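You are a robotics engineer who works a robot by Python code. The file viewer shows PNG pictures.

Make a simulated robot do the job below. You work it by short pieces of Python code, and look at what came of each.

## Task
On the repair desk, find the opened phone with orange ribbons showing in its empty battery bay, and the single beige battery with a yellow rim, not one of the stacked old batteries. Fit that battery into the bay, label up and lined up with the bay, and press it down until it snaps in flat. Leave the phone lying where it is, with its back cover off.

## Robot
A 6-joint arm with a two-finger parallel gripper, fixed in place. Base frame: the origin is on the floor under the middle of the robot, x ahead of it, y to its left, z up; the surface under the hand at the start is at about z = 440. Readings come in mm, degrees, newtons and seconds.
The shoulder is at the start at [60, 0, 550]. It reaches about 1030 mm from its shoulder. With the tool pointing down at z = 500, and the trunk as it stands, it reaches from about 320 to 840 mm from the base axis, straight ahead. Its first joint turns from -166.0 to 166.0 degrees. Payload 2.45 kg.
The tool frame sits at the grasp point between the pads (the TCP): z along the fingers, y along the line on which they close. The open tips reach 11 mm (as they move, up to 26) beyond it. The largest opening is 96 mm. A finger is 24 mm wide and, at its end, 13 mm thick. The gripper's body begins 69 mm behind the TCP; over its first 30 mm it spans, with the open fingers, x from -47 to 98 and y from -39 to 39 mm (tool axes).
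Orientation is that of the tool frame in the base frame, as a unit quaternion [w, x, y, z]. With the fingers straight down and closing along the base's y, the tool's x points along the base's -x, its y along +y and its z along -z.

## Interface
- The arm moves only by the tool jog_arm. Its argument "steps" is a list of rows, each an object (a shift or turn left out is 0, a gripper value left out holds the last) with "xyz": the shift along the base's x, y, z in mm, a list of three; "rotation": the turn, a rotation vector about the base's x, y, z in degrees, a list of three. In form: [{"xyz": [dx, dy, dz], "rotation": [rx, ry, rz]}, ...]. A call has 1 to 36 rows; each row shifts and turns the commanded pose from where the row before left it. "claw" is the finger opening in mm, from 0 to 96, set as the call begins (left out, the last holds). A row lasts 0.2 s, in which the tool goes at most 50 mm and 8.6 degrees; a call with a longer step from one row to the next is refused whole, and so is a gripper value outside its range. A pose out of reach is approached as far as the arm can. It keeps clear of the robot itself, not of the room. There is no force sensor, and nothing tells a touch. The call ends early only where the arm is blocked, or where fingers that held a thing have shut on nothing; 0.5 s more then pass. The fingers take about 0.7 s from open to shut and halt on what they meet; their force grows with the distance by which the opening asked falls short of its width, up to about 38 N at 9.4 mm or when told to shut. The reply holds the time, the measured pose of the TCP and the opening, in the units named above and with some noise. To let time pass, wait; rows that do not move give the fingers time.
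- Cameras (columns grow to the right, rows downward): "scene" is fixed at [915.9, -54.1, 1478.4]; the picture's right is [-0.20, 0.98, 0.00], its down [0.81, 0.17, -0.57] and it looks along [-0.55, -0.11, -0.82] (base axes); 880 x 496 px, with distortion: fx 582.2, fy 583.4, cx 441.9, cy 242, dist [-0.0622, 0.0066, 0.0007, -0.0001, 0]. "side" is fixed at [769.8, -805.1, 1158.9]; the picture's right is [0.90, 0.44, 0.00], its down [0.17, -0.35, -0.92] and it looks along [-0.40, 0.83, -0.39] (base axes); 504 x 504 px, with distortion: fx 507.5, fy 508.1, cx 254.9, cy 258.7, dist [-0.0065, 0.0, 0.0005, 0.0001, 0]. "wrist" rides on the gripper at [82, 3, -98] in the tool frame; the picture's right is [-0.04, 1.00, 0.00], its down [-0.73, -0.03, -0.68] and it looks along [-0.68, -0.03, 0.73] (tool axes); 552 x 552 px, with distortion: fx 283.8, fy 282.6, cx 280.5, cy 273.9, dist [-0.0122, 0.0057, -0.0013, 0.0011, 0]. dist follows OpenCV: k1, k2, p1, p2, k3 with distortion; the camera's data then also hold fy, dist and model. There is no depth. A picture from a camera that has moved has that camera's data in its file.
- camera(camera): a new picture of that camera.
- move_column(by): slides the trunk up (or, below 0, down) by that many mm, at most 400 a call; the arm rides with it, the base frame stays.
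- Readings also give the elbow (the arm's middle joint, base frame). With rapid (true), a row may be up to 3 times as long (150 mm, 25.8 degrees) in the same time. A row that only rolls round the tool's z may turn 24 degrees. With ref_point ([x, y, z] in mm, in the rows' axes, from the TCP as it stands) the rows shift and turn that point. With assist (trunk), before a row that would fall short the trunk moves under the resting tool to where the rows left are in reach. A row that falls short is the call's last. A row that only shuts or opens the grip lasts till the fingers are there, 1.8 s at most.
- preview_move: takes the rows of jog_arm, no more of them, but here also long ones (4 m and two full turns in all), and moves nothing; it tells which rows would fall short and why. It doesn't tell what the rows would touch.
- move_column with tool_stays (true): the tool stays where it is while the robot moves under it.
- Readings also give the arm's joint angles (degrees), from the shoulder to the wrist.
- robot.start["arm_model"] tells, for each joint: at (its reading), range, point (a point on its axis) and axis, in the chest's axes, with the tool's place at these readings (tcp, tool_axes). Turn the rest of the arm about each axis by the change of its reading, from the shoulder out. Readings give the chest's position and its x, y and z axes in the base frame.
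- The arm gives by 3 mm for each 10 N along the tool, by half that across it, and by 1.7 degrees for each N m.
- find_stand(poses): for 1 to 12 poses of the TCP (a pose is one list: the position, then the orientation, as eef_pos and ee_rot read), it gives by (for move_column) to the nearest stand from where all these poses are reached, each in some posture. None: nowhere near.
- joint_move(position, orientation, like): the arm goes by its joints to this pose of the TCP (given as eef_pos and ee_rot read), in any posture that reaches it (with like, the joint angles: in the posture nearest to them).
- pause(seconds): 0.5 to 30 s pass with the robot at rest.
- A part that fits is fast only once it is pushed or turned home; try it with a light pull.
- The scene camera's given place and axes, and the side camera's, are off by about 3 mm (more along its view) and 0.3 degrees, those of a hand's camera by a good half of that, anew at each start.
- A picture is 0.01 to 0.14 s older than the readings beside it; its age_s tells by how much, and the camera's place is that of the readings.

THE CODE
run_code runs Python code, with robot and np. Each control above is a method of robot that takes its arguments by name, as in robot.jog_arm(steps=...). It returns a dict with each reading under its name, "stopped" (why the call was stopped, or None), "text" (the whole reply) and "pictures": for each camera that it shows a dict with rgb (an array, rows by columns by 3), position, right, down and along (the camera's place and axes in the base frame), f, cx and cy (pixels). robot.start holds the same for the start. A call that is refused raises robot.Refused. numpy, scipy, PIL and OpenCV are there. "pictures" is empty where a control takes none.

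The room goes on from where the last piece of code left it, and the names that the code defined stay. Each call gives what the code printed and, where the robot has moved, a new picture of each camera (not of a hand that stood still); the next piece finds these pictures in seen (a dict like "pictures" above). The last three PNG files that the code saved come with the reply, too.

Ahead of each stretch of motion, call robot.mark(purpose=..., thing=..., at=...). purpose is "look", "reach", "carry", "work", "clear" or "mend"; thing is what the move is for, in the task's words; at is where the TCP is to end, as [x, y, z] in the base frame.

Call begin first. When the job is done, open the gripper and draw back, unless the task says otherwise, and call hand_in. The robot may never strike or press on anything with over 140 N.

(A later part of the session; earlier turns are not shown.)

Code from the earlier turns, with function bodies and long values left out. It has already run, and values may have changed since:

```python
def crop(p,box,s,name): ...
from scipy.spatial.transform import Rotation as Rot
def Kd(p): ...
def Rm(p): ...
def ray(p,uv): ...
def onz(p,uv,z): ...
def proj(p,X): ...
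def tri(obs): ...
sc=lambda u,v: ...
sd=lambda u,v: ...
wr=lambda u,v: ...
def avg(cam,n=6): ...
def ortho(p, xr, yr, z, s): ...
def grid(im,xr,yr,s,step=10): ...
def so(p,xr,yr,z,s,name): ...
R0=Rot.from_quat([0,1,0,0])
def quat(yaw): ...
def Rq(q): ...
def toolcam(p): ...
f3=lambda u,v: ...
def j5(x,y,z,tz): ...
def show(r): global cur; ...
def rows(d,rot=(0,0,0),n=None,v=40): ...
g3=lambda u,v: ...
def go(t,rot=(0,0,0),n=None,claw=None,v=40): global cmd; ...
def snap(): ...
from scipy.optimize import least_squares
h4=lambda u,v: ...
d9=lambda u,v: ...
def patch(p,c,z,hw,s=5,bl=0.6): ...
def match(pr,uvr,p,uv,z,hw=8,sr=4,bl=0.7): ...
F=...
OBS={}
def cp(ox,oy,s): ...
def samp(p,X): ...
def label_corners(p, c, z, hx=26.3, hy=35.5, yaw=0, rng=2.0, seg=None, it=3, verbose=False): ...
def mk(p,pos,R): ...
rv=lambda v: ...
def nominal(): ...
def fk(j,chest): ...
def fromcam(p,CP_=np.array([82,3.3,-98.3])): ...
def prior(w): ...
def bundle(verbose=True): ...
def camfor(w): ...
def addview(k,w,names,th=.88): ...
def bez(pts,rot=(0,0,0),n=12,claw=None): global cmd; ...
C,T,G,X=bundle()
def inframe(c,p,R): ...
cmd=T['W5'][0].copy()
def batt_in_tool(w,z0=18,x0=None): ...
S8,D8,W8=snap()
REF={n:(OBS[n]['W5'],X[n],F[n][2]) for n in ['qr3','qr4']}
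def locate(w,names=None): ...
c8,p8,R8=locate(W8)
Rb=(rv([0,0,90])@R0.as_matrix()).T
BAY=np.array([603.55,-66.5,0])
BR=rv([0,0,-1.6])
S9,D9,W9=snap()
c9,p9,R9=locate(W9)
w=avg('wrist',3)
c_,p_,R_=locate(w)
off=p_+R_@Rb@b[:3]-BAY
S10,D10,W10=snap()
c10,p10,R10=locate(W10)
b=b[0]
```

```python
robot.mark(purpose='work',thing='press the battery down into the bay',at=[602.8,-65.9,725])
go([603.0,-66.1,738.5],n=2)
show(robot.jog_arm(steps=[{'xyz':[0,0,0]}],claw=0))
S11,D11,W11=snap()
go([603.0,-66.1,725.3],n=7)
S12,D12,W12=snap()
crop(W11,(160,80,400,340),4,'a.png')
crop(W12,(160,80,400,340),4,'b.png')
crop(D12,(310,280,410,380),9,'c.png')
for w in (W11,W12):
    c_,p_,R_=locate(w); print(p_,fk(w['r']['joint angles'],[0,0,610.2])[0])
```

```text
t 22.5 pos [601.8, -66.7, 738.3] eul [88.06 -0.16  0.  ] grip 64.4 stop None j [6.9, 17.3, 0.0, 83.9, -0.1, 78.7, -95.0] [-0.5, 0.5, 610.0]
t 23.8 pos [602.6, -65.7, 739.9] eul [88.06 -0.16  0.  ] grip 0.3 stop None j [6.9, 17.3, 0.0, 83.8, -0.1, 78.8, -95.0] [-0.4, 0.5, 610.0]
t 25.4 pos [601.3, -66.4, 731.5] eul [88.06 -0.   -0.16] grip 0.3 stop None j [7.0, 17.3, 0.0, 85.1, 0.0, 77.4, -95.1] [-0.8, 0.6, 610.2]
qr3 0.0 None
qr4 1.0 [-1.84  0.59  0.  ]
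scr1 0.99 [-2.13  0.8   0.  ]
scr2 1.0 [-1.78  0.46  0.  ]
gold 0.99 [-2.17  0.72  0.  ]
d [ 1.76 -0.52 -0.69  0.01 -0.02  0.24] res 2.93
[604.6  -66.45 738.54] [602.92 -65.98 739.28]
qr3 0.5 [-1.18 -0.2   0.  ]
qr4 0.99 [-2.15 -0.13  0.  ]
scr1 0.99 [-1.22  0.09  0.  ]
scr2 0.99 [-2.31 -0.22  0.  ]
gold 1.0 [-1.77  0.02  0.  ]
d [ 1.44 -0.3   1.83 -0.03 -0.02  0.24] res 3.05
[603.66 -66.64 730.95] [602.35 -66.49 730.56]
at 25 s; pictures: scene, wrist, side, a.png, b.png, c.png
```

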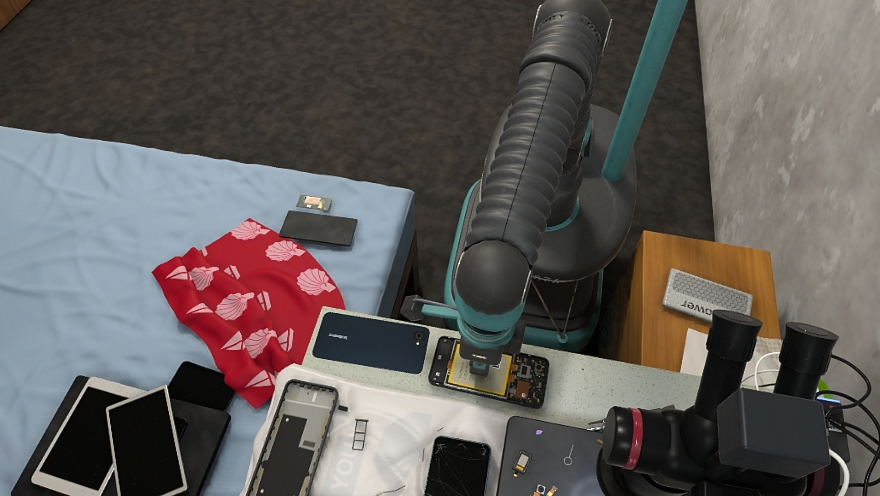

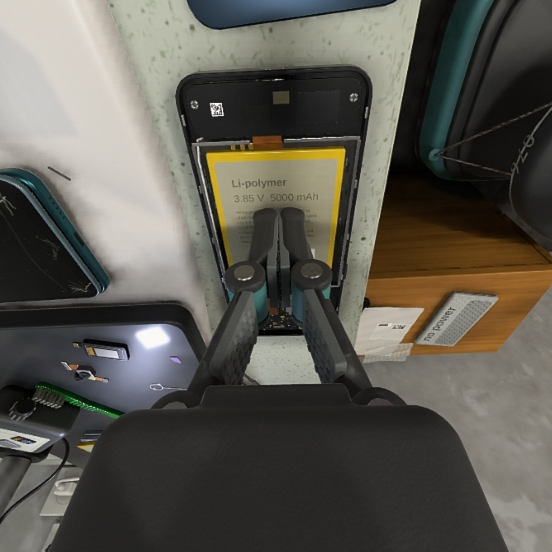

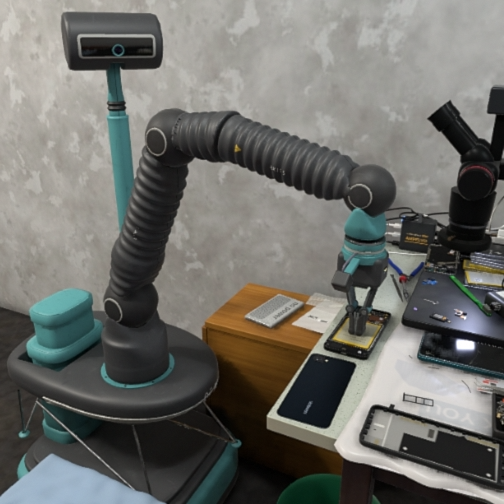

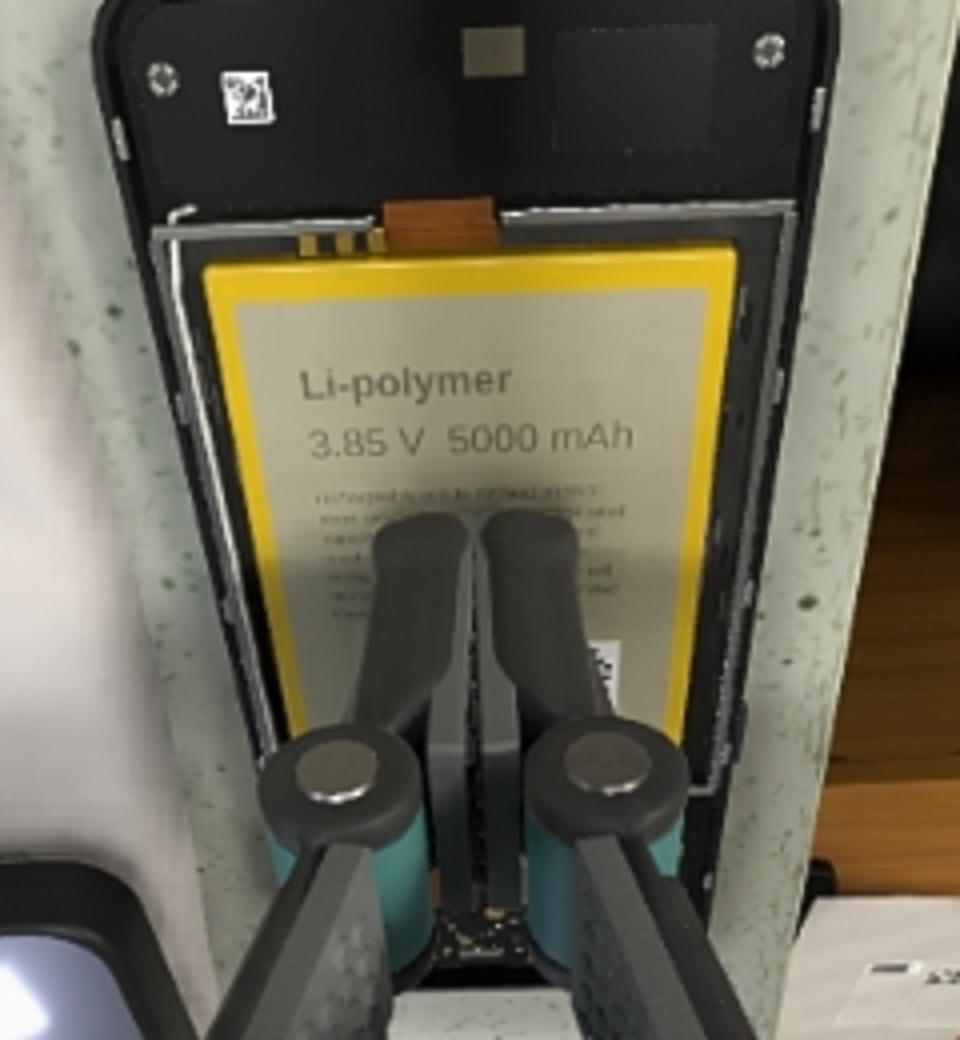

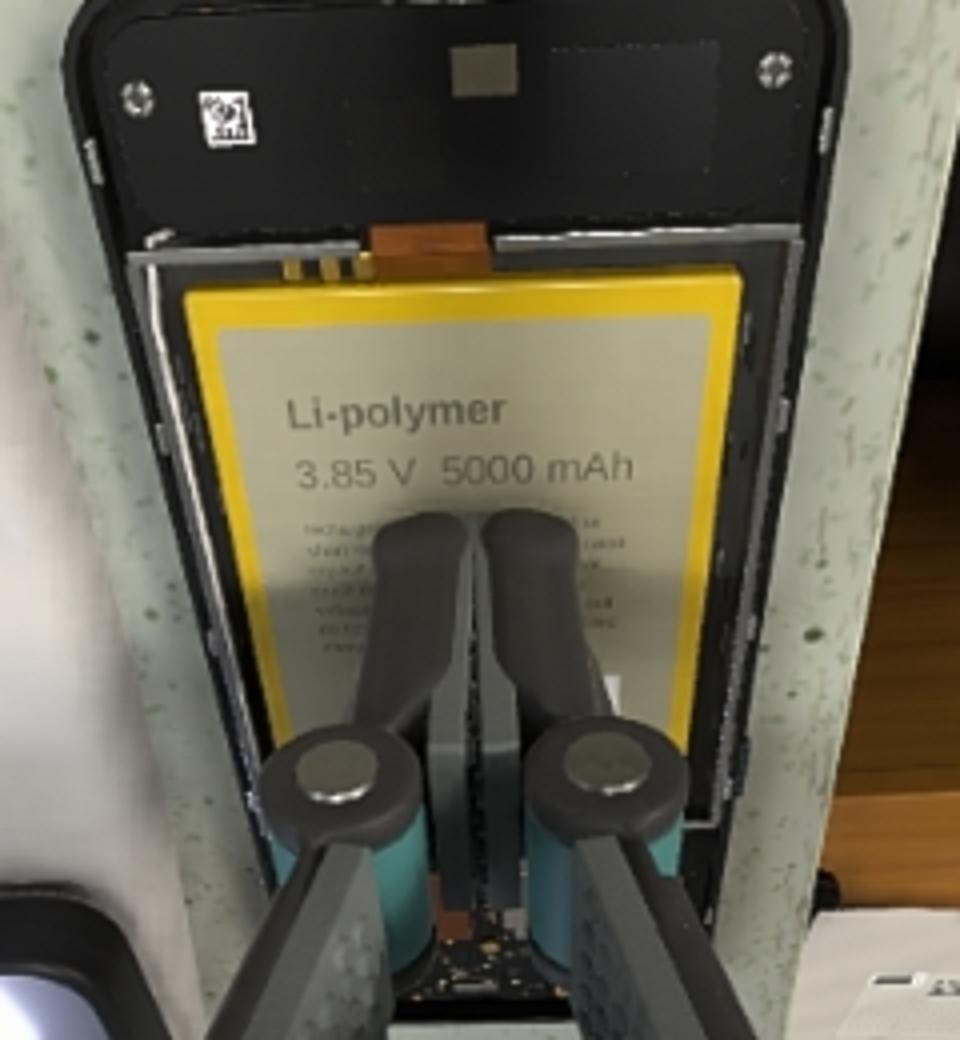

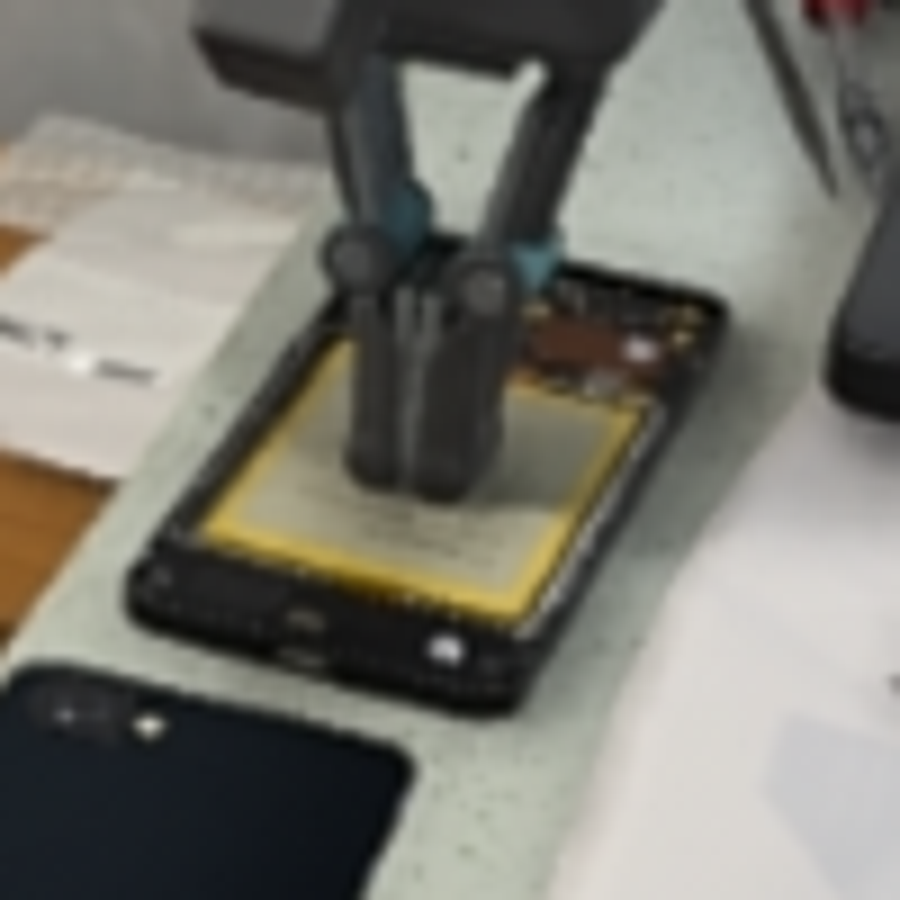

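```python
def locate2(w,verbose=False,off=(1.7,-.5,0),zo=0):
    r=w['r']; p0,R0_=fk(r['joint angles'],[0,0,610.2]); p0=p0+off
    def cam(x):
        p=p0+x[:3];R=rv(x[3:])@R0_; return mk(w,p+R@C['W']['position'],R@Rm(C['W'])),p,R
    x=np.zeros(6)
    for it in range(2):
        c=cam(x)[0]; ob=[]
        for n,(uv,P_,hw) in REF.items():
            u,s_=match(C['W5'],uv,c,proj(c,P_)[0],P_[2],hw,3)
            if s_>.9: ob.append((P_,u))
        s=least_squares(lambda x:np.r_[np.concatenate([proj(cam(x)[0],P_)[0]-u for P_,u in ob])/.15,x/np.array([3,3,2,.05,.05,1])],x); x=s.x
    return cam(x)
def rel(w):
    c,p,R=locate2(w); cb=inframe(c,BAY,BR); out=[]
    for n,(q,hw) in {'c0':((-28,-36.5),4),'c1':((28,-36.5),4),'t1':((13,-25),6),'t2':((-10,-21),4)}.items():
        P_=np.r_[q,706.]; u,s_=match(cb10,proj(cb10,P_)[0],cb,proj(cb,P_)[0],706,hw,2,.4); out.append((n,round(float(s_),2),None if u is None else (onz(cb,u,706)-P_)[:2]))
    print(p,out); return cb
cb10=inframe(locate2(W10)[0],BAY,BR)
for w,nm in ((W10,'a.png'),(W11,'b.png'),(W12,'c.png')):
    so(rel(w),(-42,42),(-68,50),705.8,9,nm)
```

```text
[604.55 -66.7  728.47] [('c0', 1.0, array([-0.,  0.])), ('c1', 1.0, array([-0.02,  0.02])), ('t1', 1.0, array([0.01, 0.  ])), ('t2', 1.0, array([-0.  , -0.04]))]
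[604.56 -66.44 738.39] [('c0', 1.0, array([ 0.09, -0.08])), ('c1', 1.0, array([-0.02,  0.07])), ('t1', 0.97, array([ 0.  , -0.07])), ('t2', 0.97, array([ 0.07, -0.18]))]
[603.6  -66.7  731.25] [('c0', 1.0, array([-0.19, -0.09])), ('c1', 1.0, array([-0.14,  0.05])), ('t1', 0.97, array([-0.14,  0.03])), ('t2', 0.95, array([-0.16,  0.  ]))]
at 25 s; pictures: a.png, b.png, c.png
```

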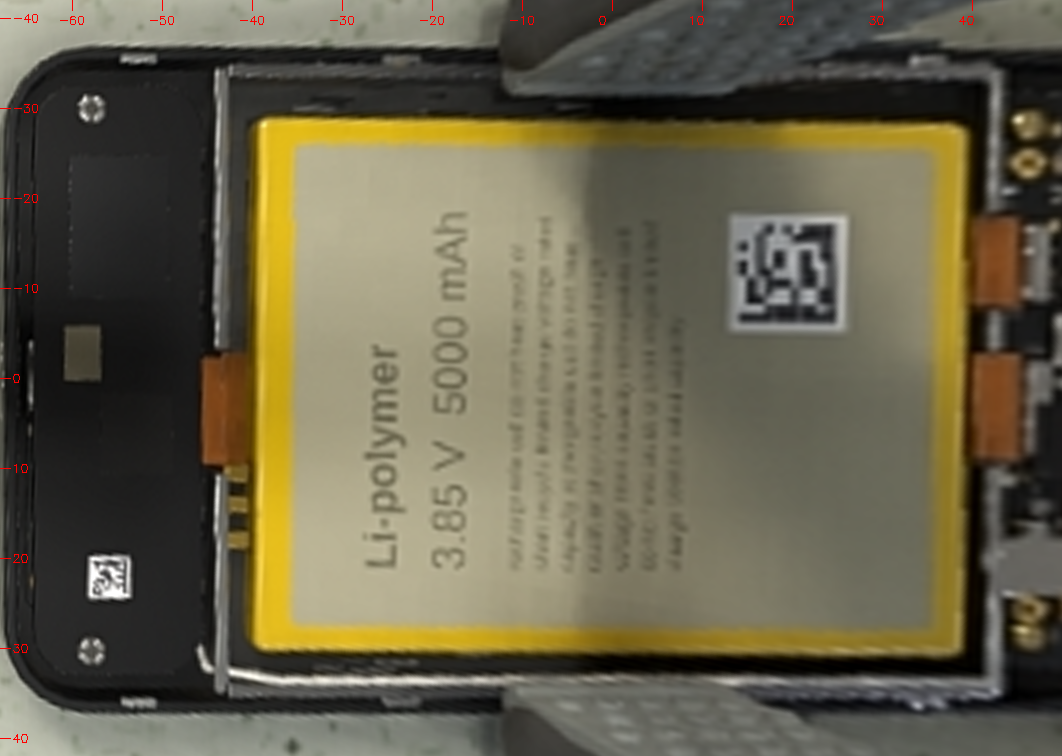

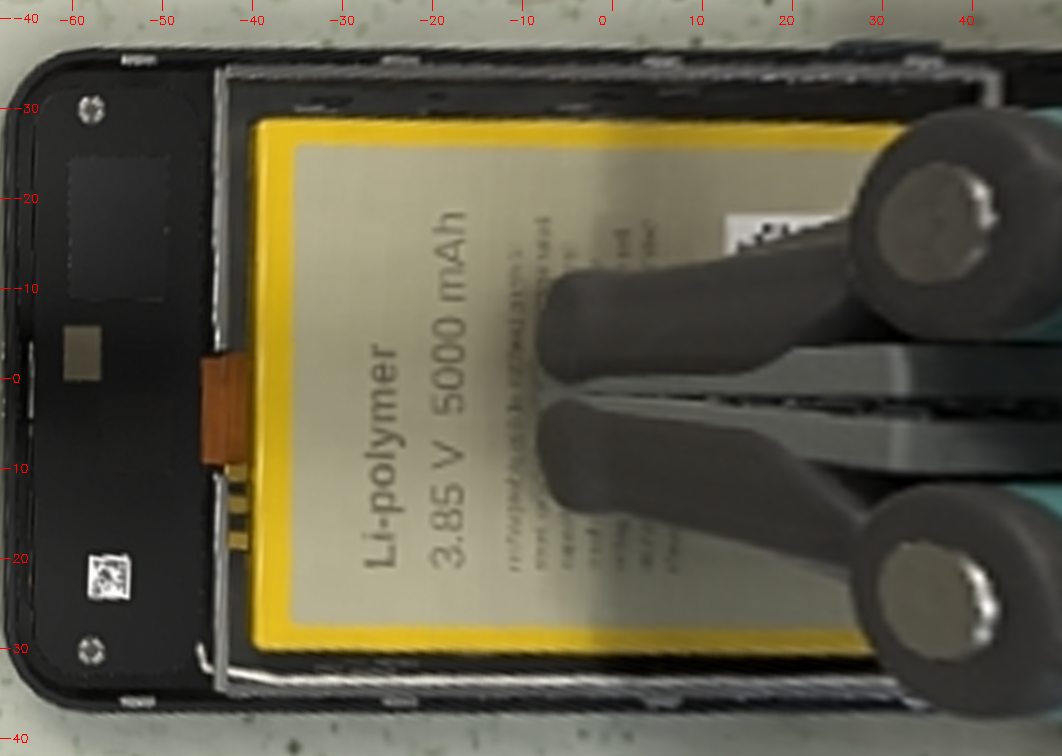

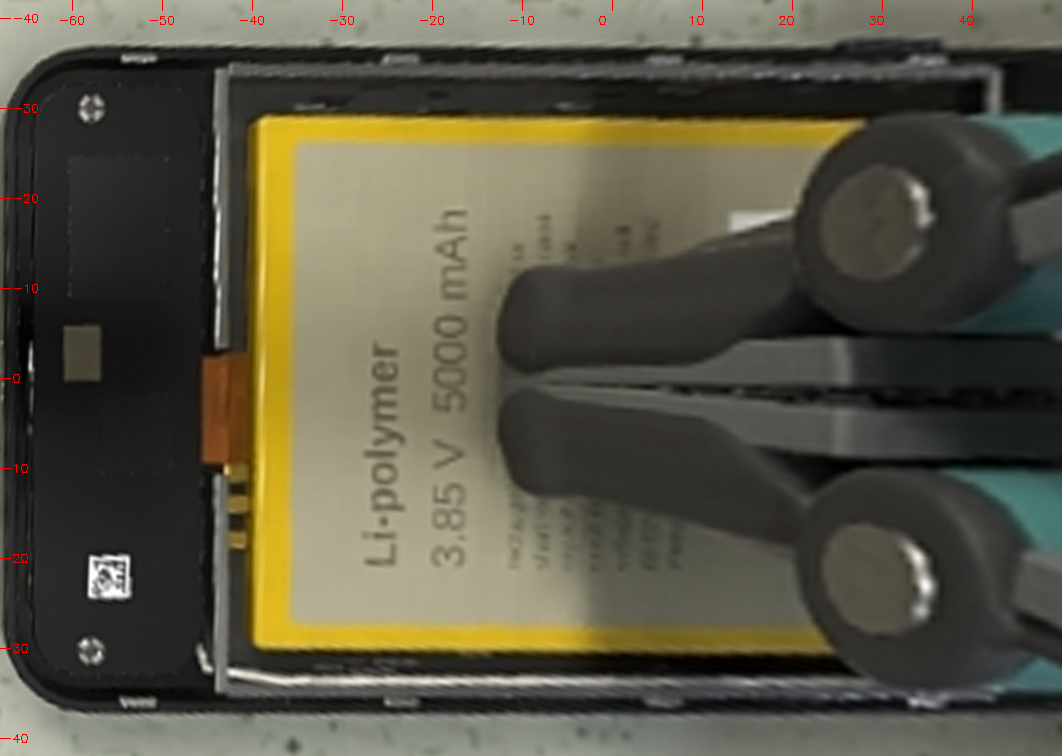

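```python
robot.mark(purpose='work',thing='press the battery down into the bay',at=[602.8,-66.1,730])
go([603.1,-66.1,720.3],n=5)
S13,D13,W13=snap()
print(fk(cur['joint angles'],cur['chest position'])[0])
so(rel(W13),(-42,42),(-68,50),705.8,9,'a.png')
crop(D13,(310,280,410,380),9,'b.png')
```

```text
t 26.6 pos [601.3, -66.5, 731.4] eul [88.06 -0.   -0.16] grip 0.3 stop None j [7.0, 17.3, 0.0, 85.1, 0.0, 77.3, -95.1] [-1.0, 0.5, 610.1]
[601.74 -66.04 730.46]
[603.49 -66.71 731.23] [('c0', 1.0, array([-0.22, -0.14])), ('c1', 1.0, array([-0.15,  0.06])), ('t1', 0.97, array([-0.17,  0.03])), ('t2', 0.95, array([-0.2 , -0.01]))]
at 27 s; pictures: scene, wrist, side, a.png, b.png
```

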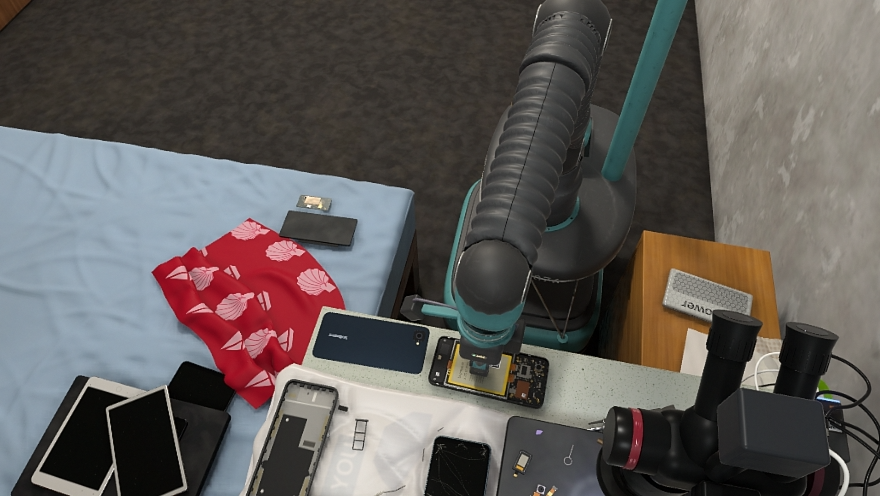

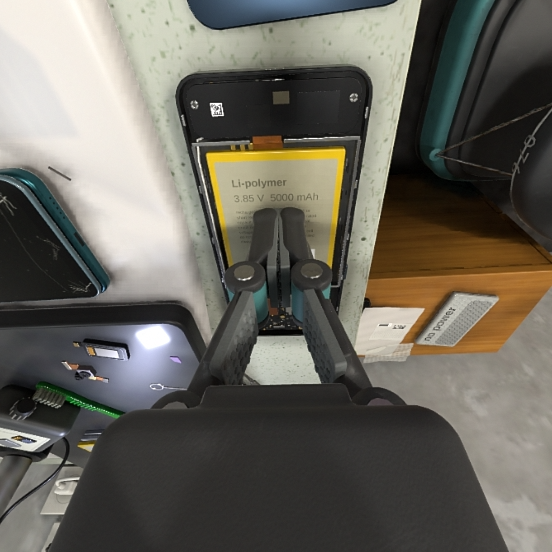

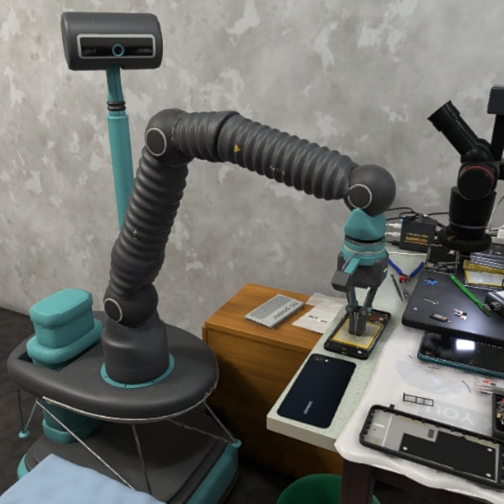

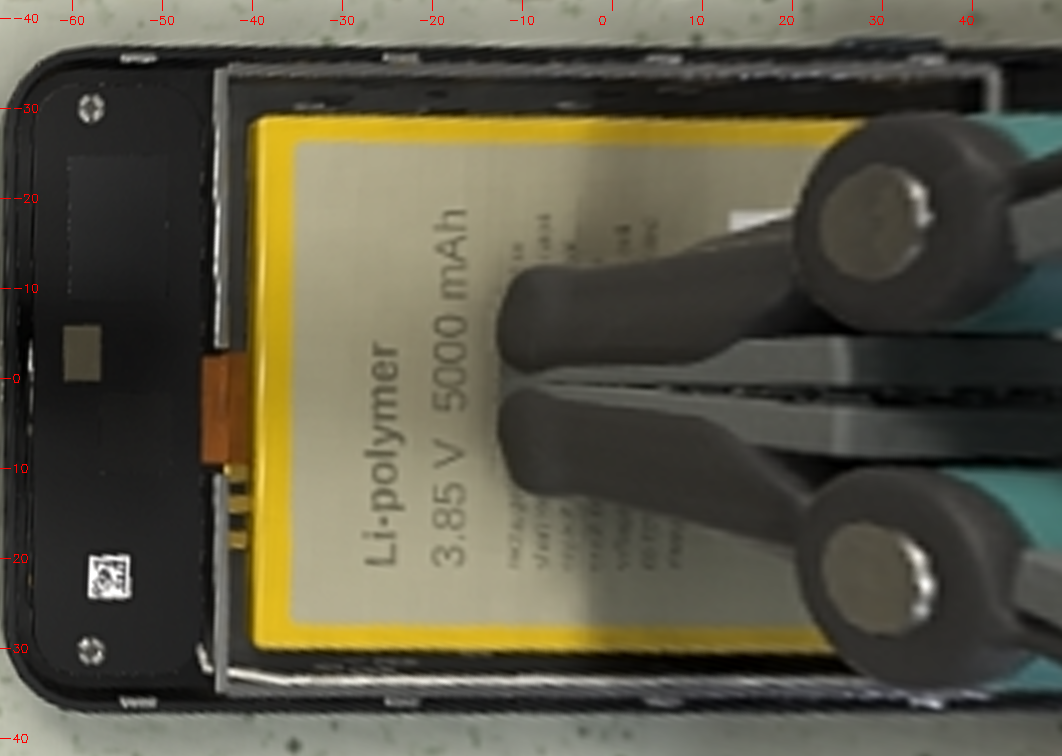

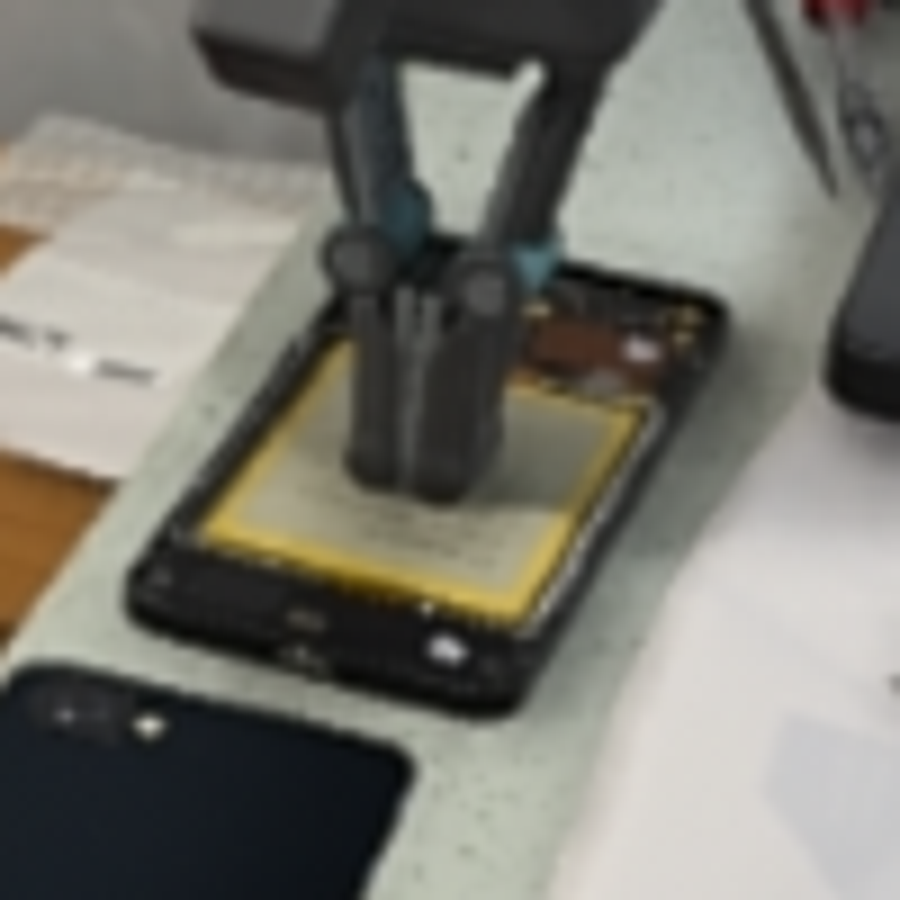

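```python
robot.mark(purpose='work',thing='light tug to check that the battery holds in the bay',at=[604,-66.6,731])
s=rows([0,0,8.7],n=3)+rows([2.3,-.5,0],n=3)
show(robot.jog_arm(steps=s)); cmd=cmd+[2.3,-.5,8.7]
S14,D14,W14=snap()
print(fk(cur['joint angles'],cur['chest position'])[0])
so(rel(W14),(-42,42),(-68,50),705.8,9,'a.png')
def phone_shift(Sx):
    c=dict(C['S'],rgb=Sx['rgb']); out=[]
    for P_ in ([612,-124,705.7],[612,0,705]):
        u,s_=match(C['S'],proj(C['S'],P_)[0],c,proj(c,P_)[0],P_[2],13,5,1); out.append((onz(c,u,P_[2])-P_)[:2])
    return out
print(phone_shift(S11),phone_shift(S13),phone_shift(S14))
```

```text
t 28.2 pos [603.7, -66.4, 731.9] eul [88.06 -0.16  0.  ] grip 0.3 stop None j [6.9, 17.6, 0.0, 84.5, -0.1, 77.9, -95.1] [-0.6, 0.5, 610.0]
[603.28 -65.6  731.52]
[603.61 -66.76 731.3 ] [('c0', 1.0, array([-0.33, -0.12])), ('c1', 1.0, array([-0.22,  0.06])), ('t1', 0.97, array([-0.26,  0.  ])), ('t2', 0.95, array([-0.33, -0.05]))]
[array([-1.89,  0.35]), array([-0.81,  0.58])] [array([-2.01,  0.26]), array([-0.67,  0.49])] [array([-0.01,  0.08]), array([0.93, 0.38])]
at 28 s; pictures: scene, wrist, side, a.png
```

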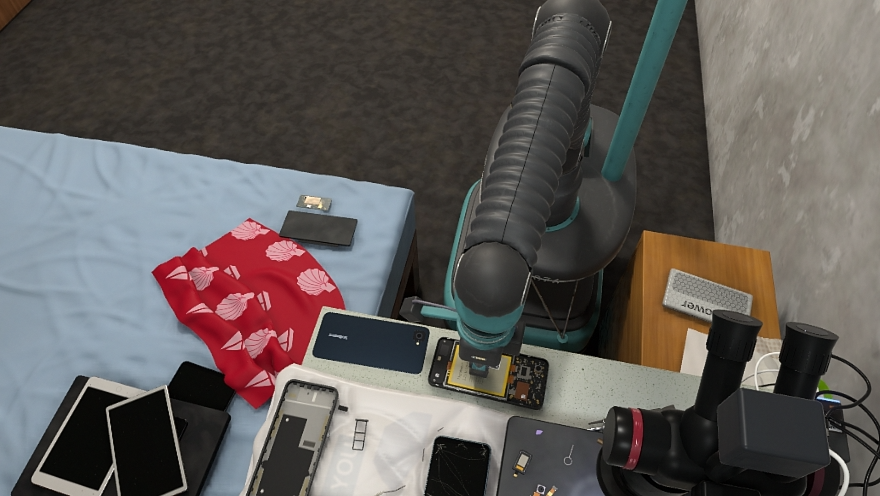

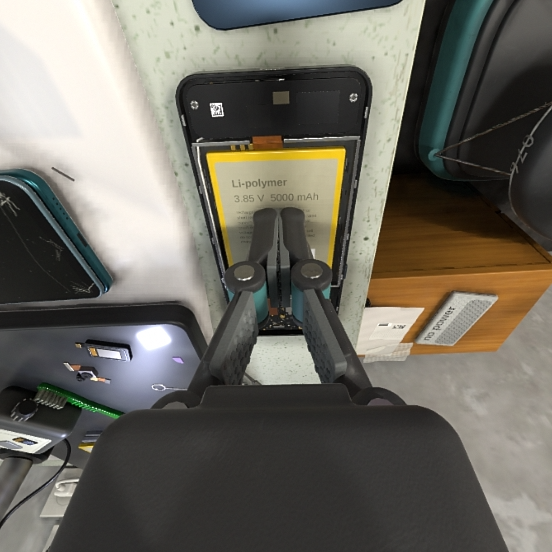

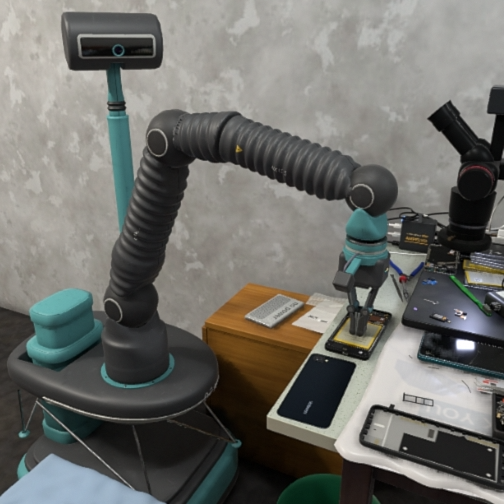

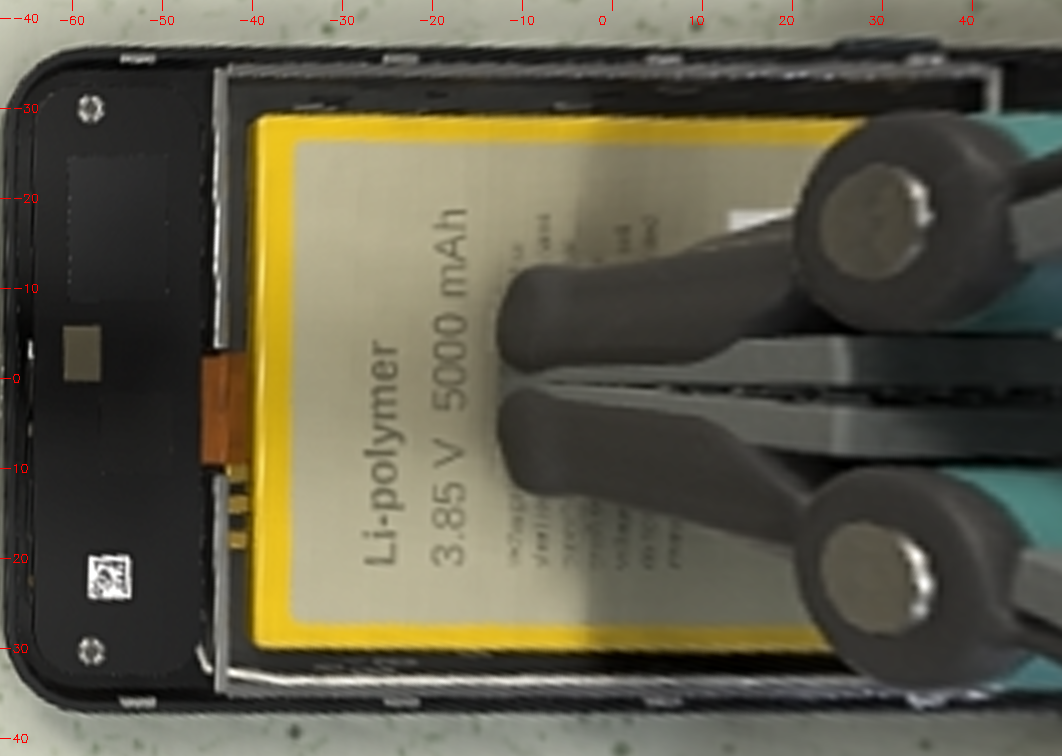

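```python
robot.mark(purpose='clear',thing='phone with the fitted battery',at=[590,-150,830])
go(cmd+[0,0,16],n=2)
bez([[604,-70,790],[590,-150,830]],n=6,claw=96)
S15,D15,W15=snap()
print(phone_shift(S15))
cs=dict(C['S'],rgb=S15['rgb'],rgbf=S15['rgbf']); cd=dict(C['D'],rgb=D15['rgb'],rgbf=D15['rgbf']); cw=camfor(W15)
uvs=[label_corners(c,np.array([604.6,-66.4]),706,hx=26.75,hy=35.7,yaw=-2.5,rng=2.4)[1] for c in (cs,cw)]
for i in range(4): print(tri([(cs,uvs[0][i]),(cw,uvs[1][i])])[0])
crop(S15,(300,300,580,496),4,'a.png')
crop(D15,(310,290,410,380),9,'b.png')
crop(W15,(190,150,350,330),6,'c.png')
```

```text
t 29.0 pos [605.2, -66.0, 745.9] eul [88.06 -0.08 -0.08] grip 0.3 stop None j [6.9, 17.5, 0.0, 82.5, -0.1, 79.9, -95.0] [-0.4, 0.5, 610.0]
t 30.6 pos [590.9, -150.5, 830.2] eul [88.22  0.08 -0.24] grip 95.6 stop None j [15.8, 18.3, 0.0, 68.8, 0.1, 92.6, -104.0] [-0.4, 0.5, 610.0]
[array([0.33, 0.32]), array([1.01, 0.35])]
[ 575.73 -100.38  703.32]
[ 629.06 -103.1   705.15]
[631.88 -31.74 704.78]
[579.03 -29.22 703.97]
at 31 s; pictures: scene, wrist, side, a.png, b.png, c.png
```

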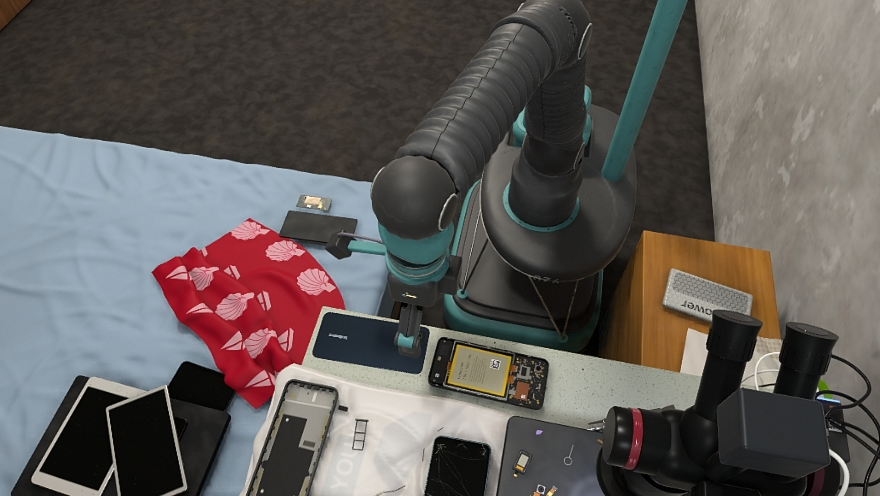

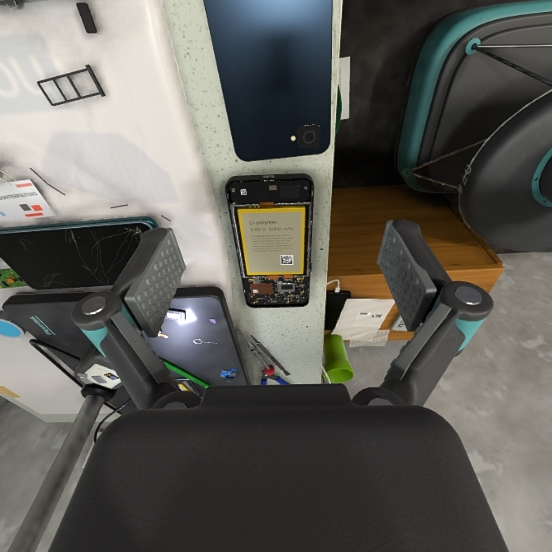

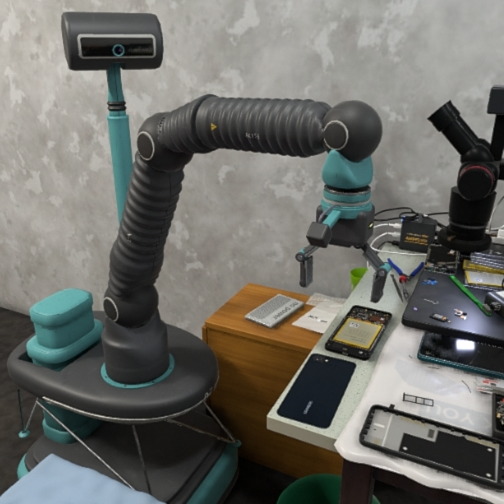

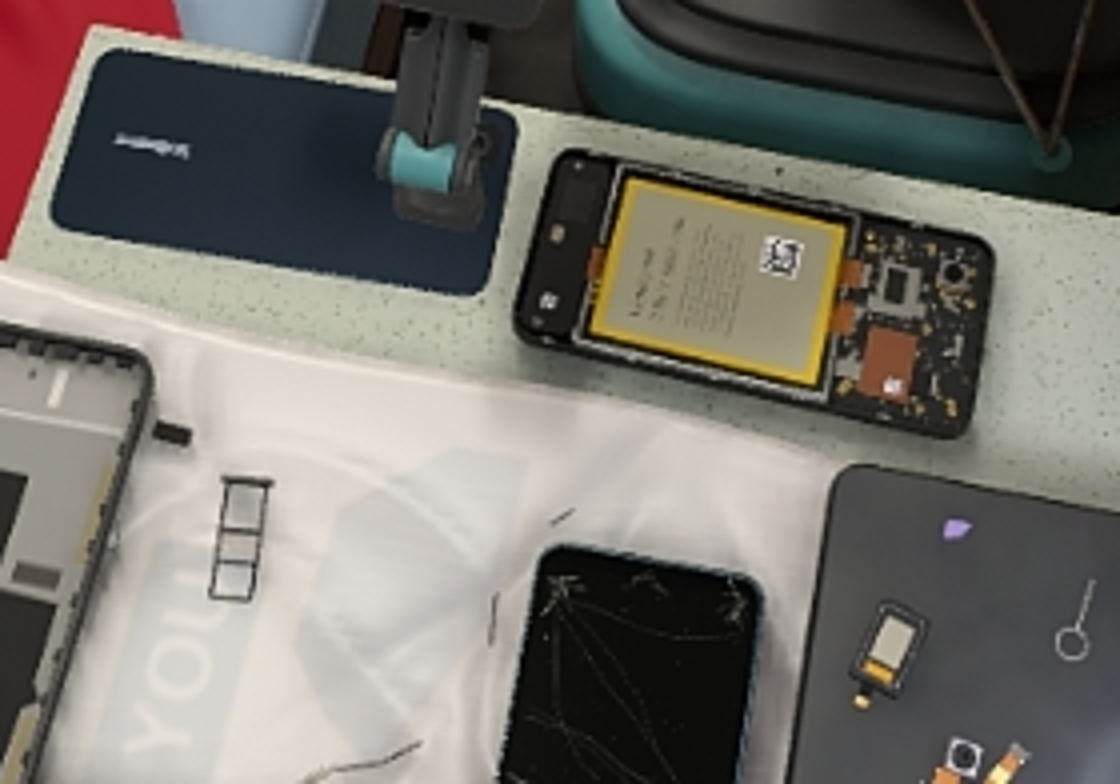

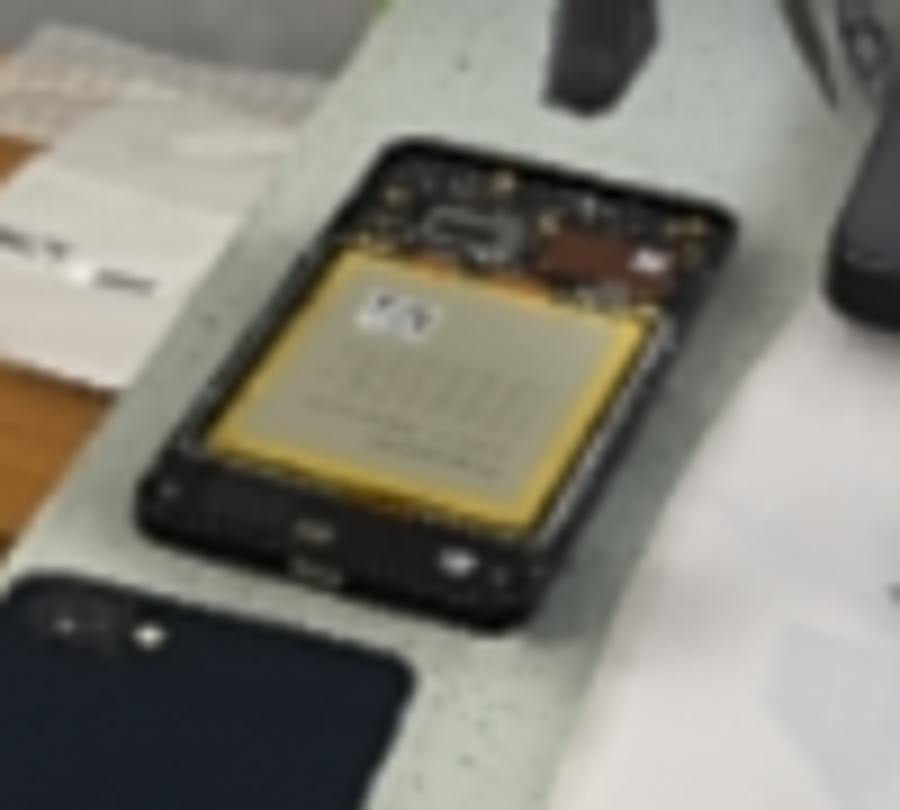

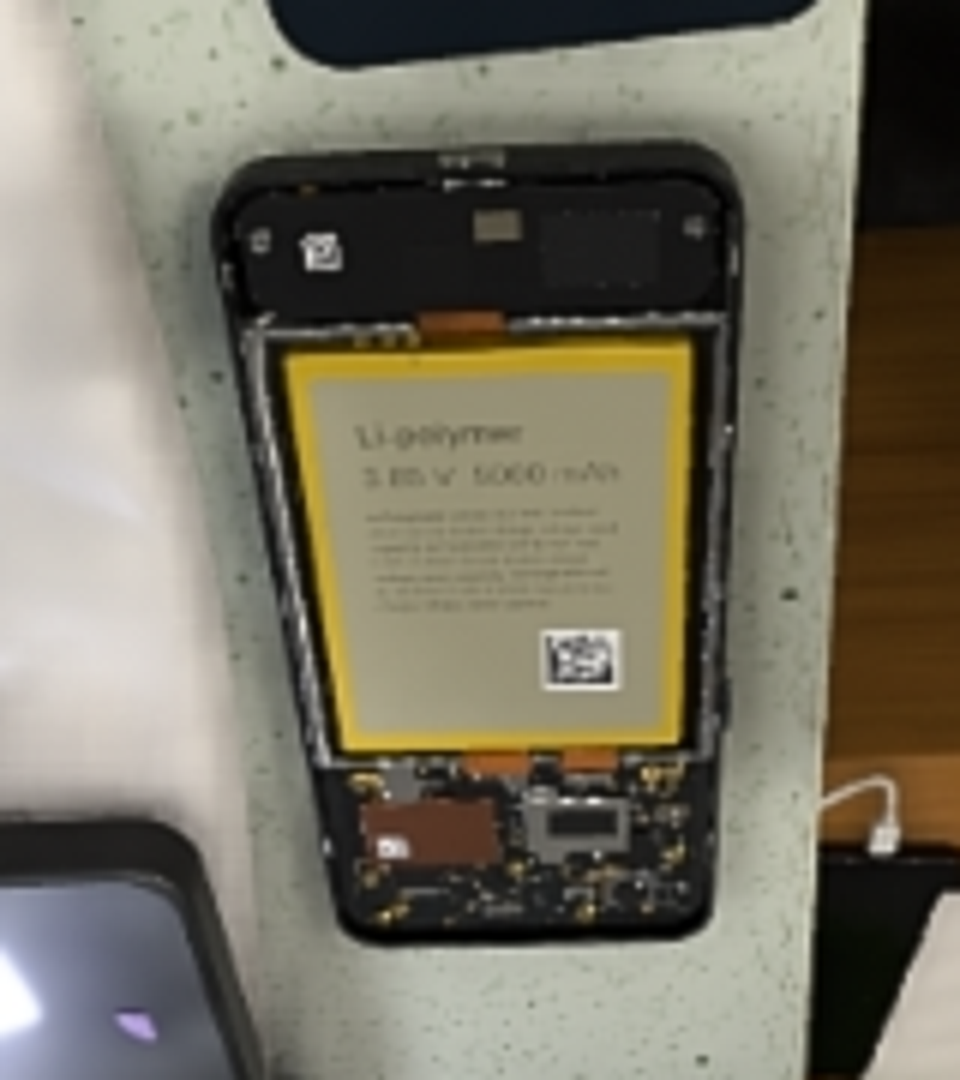

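Request:
hand_in()

```text
Handed in.
```

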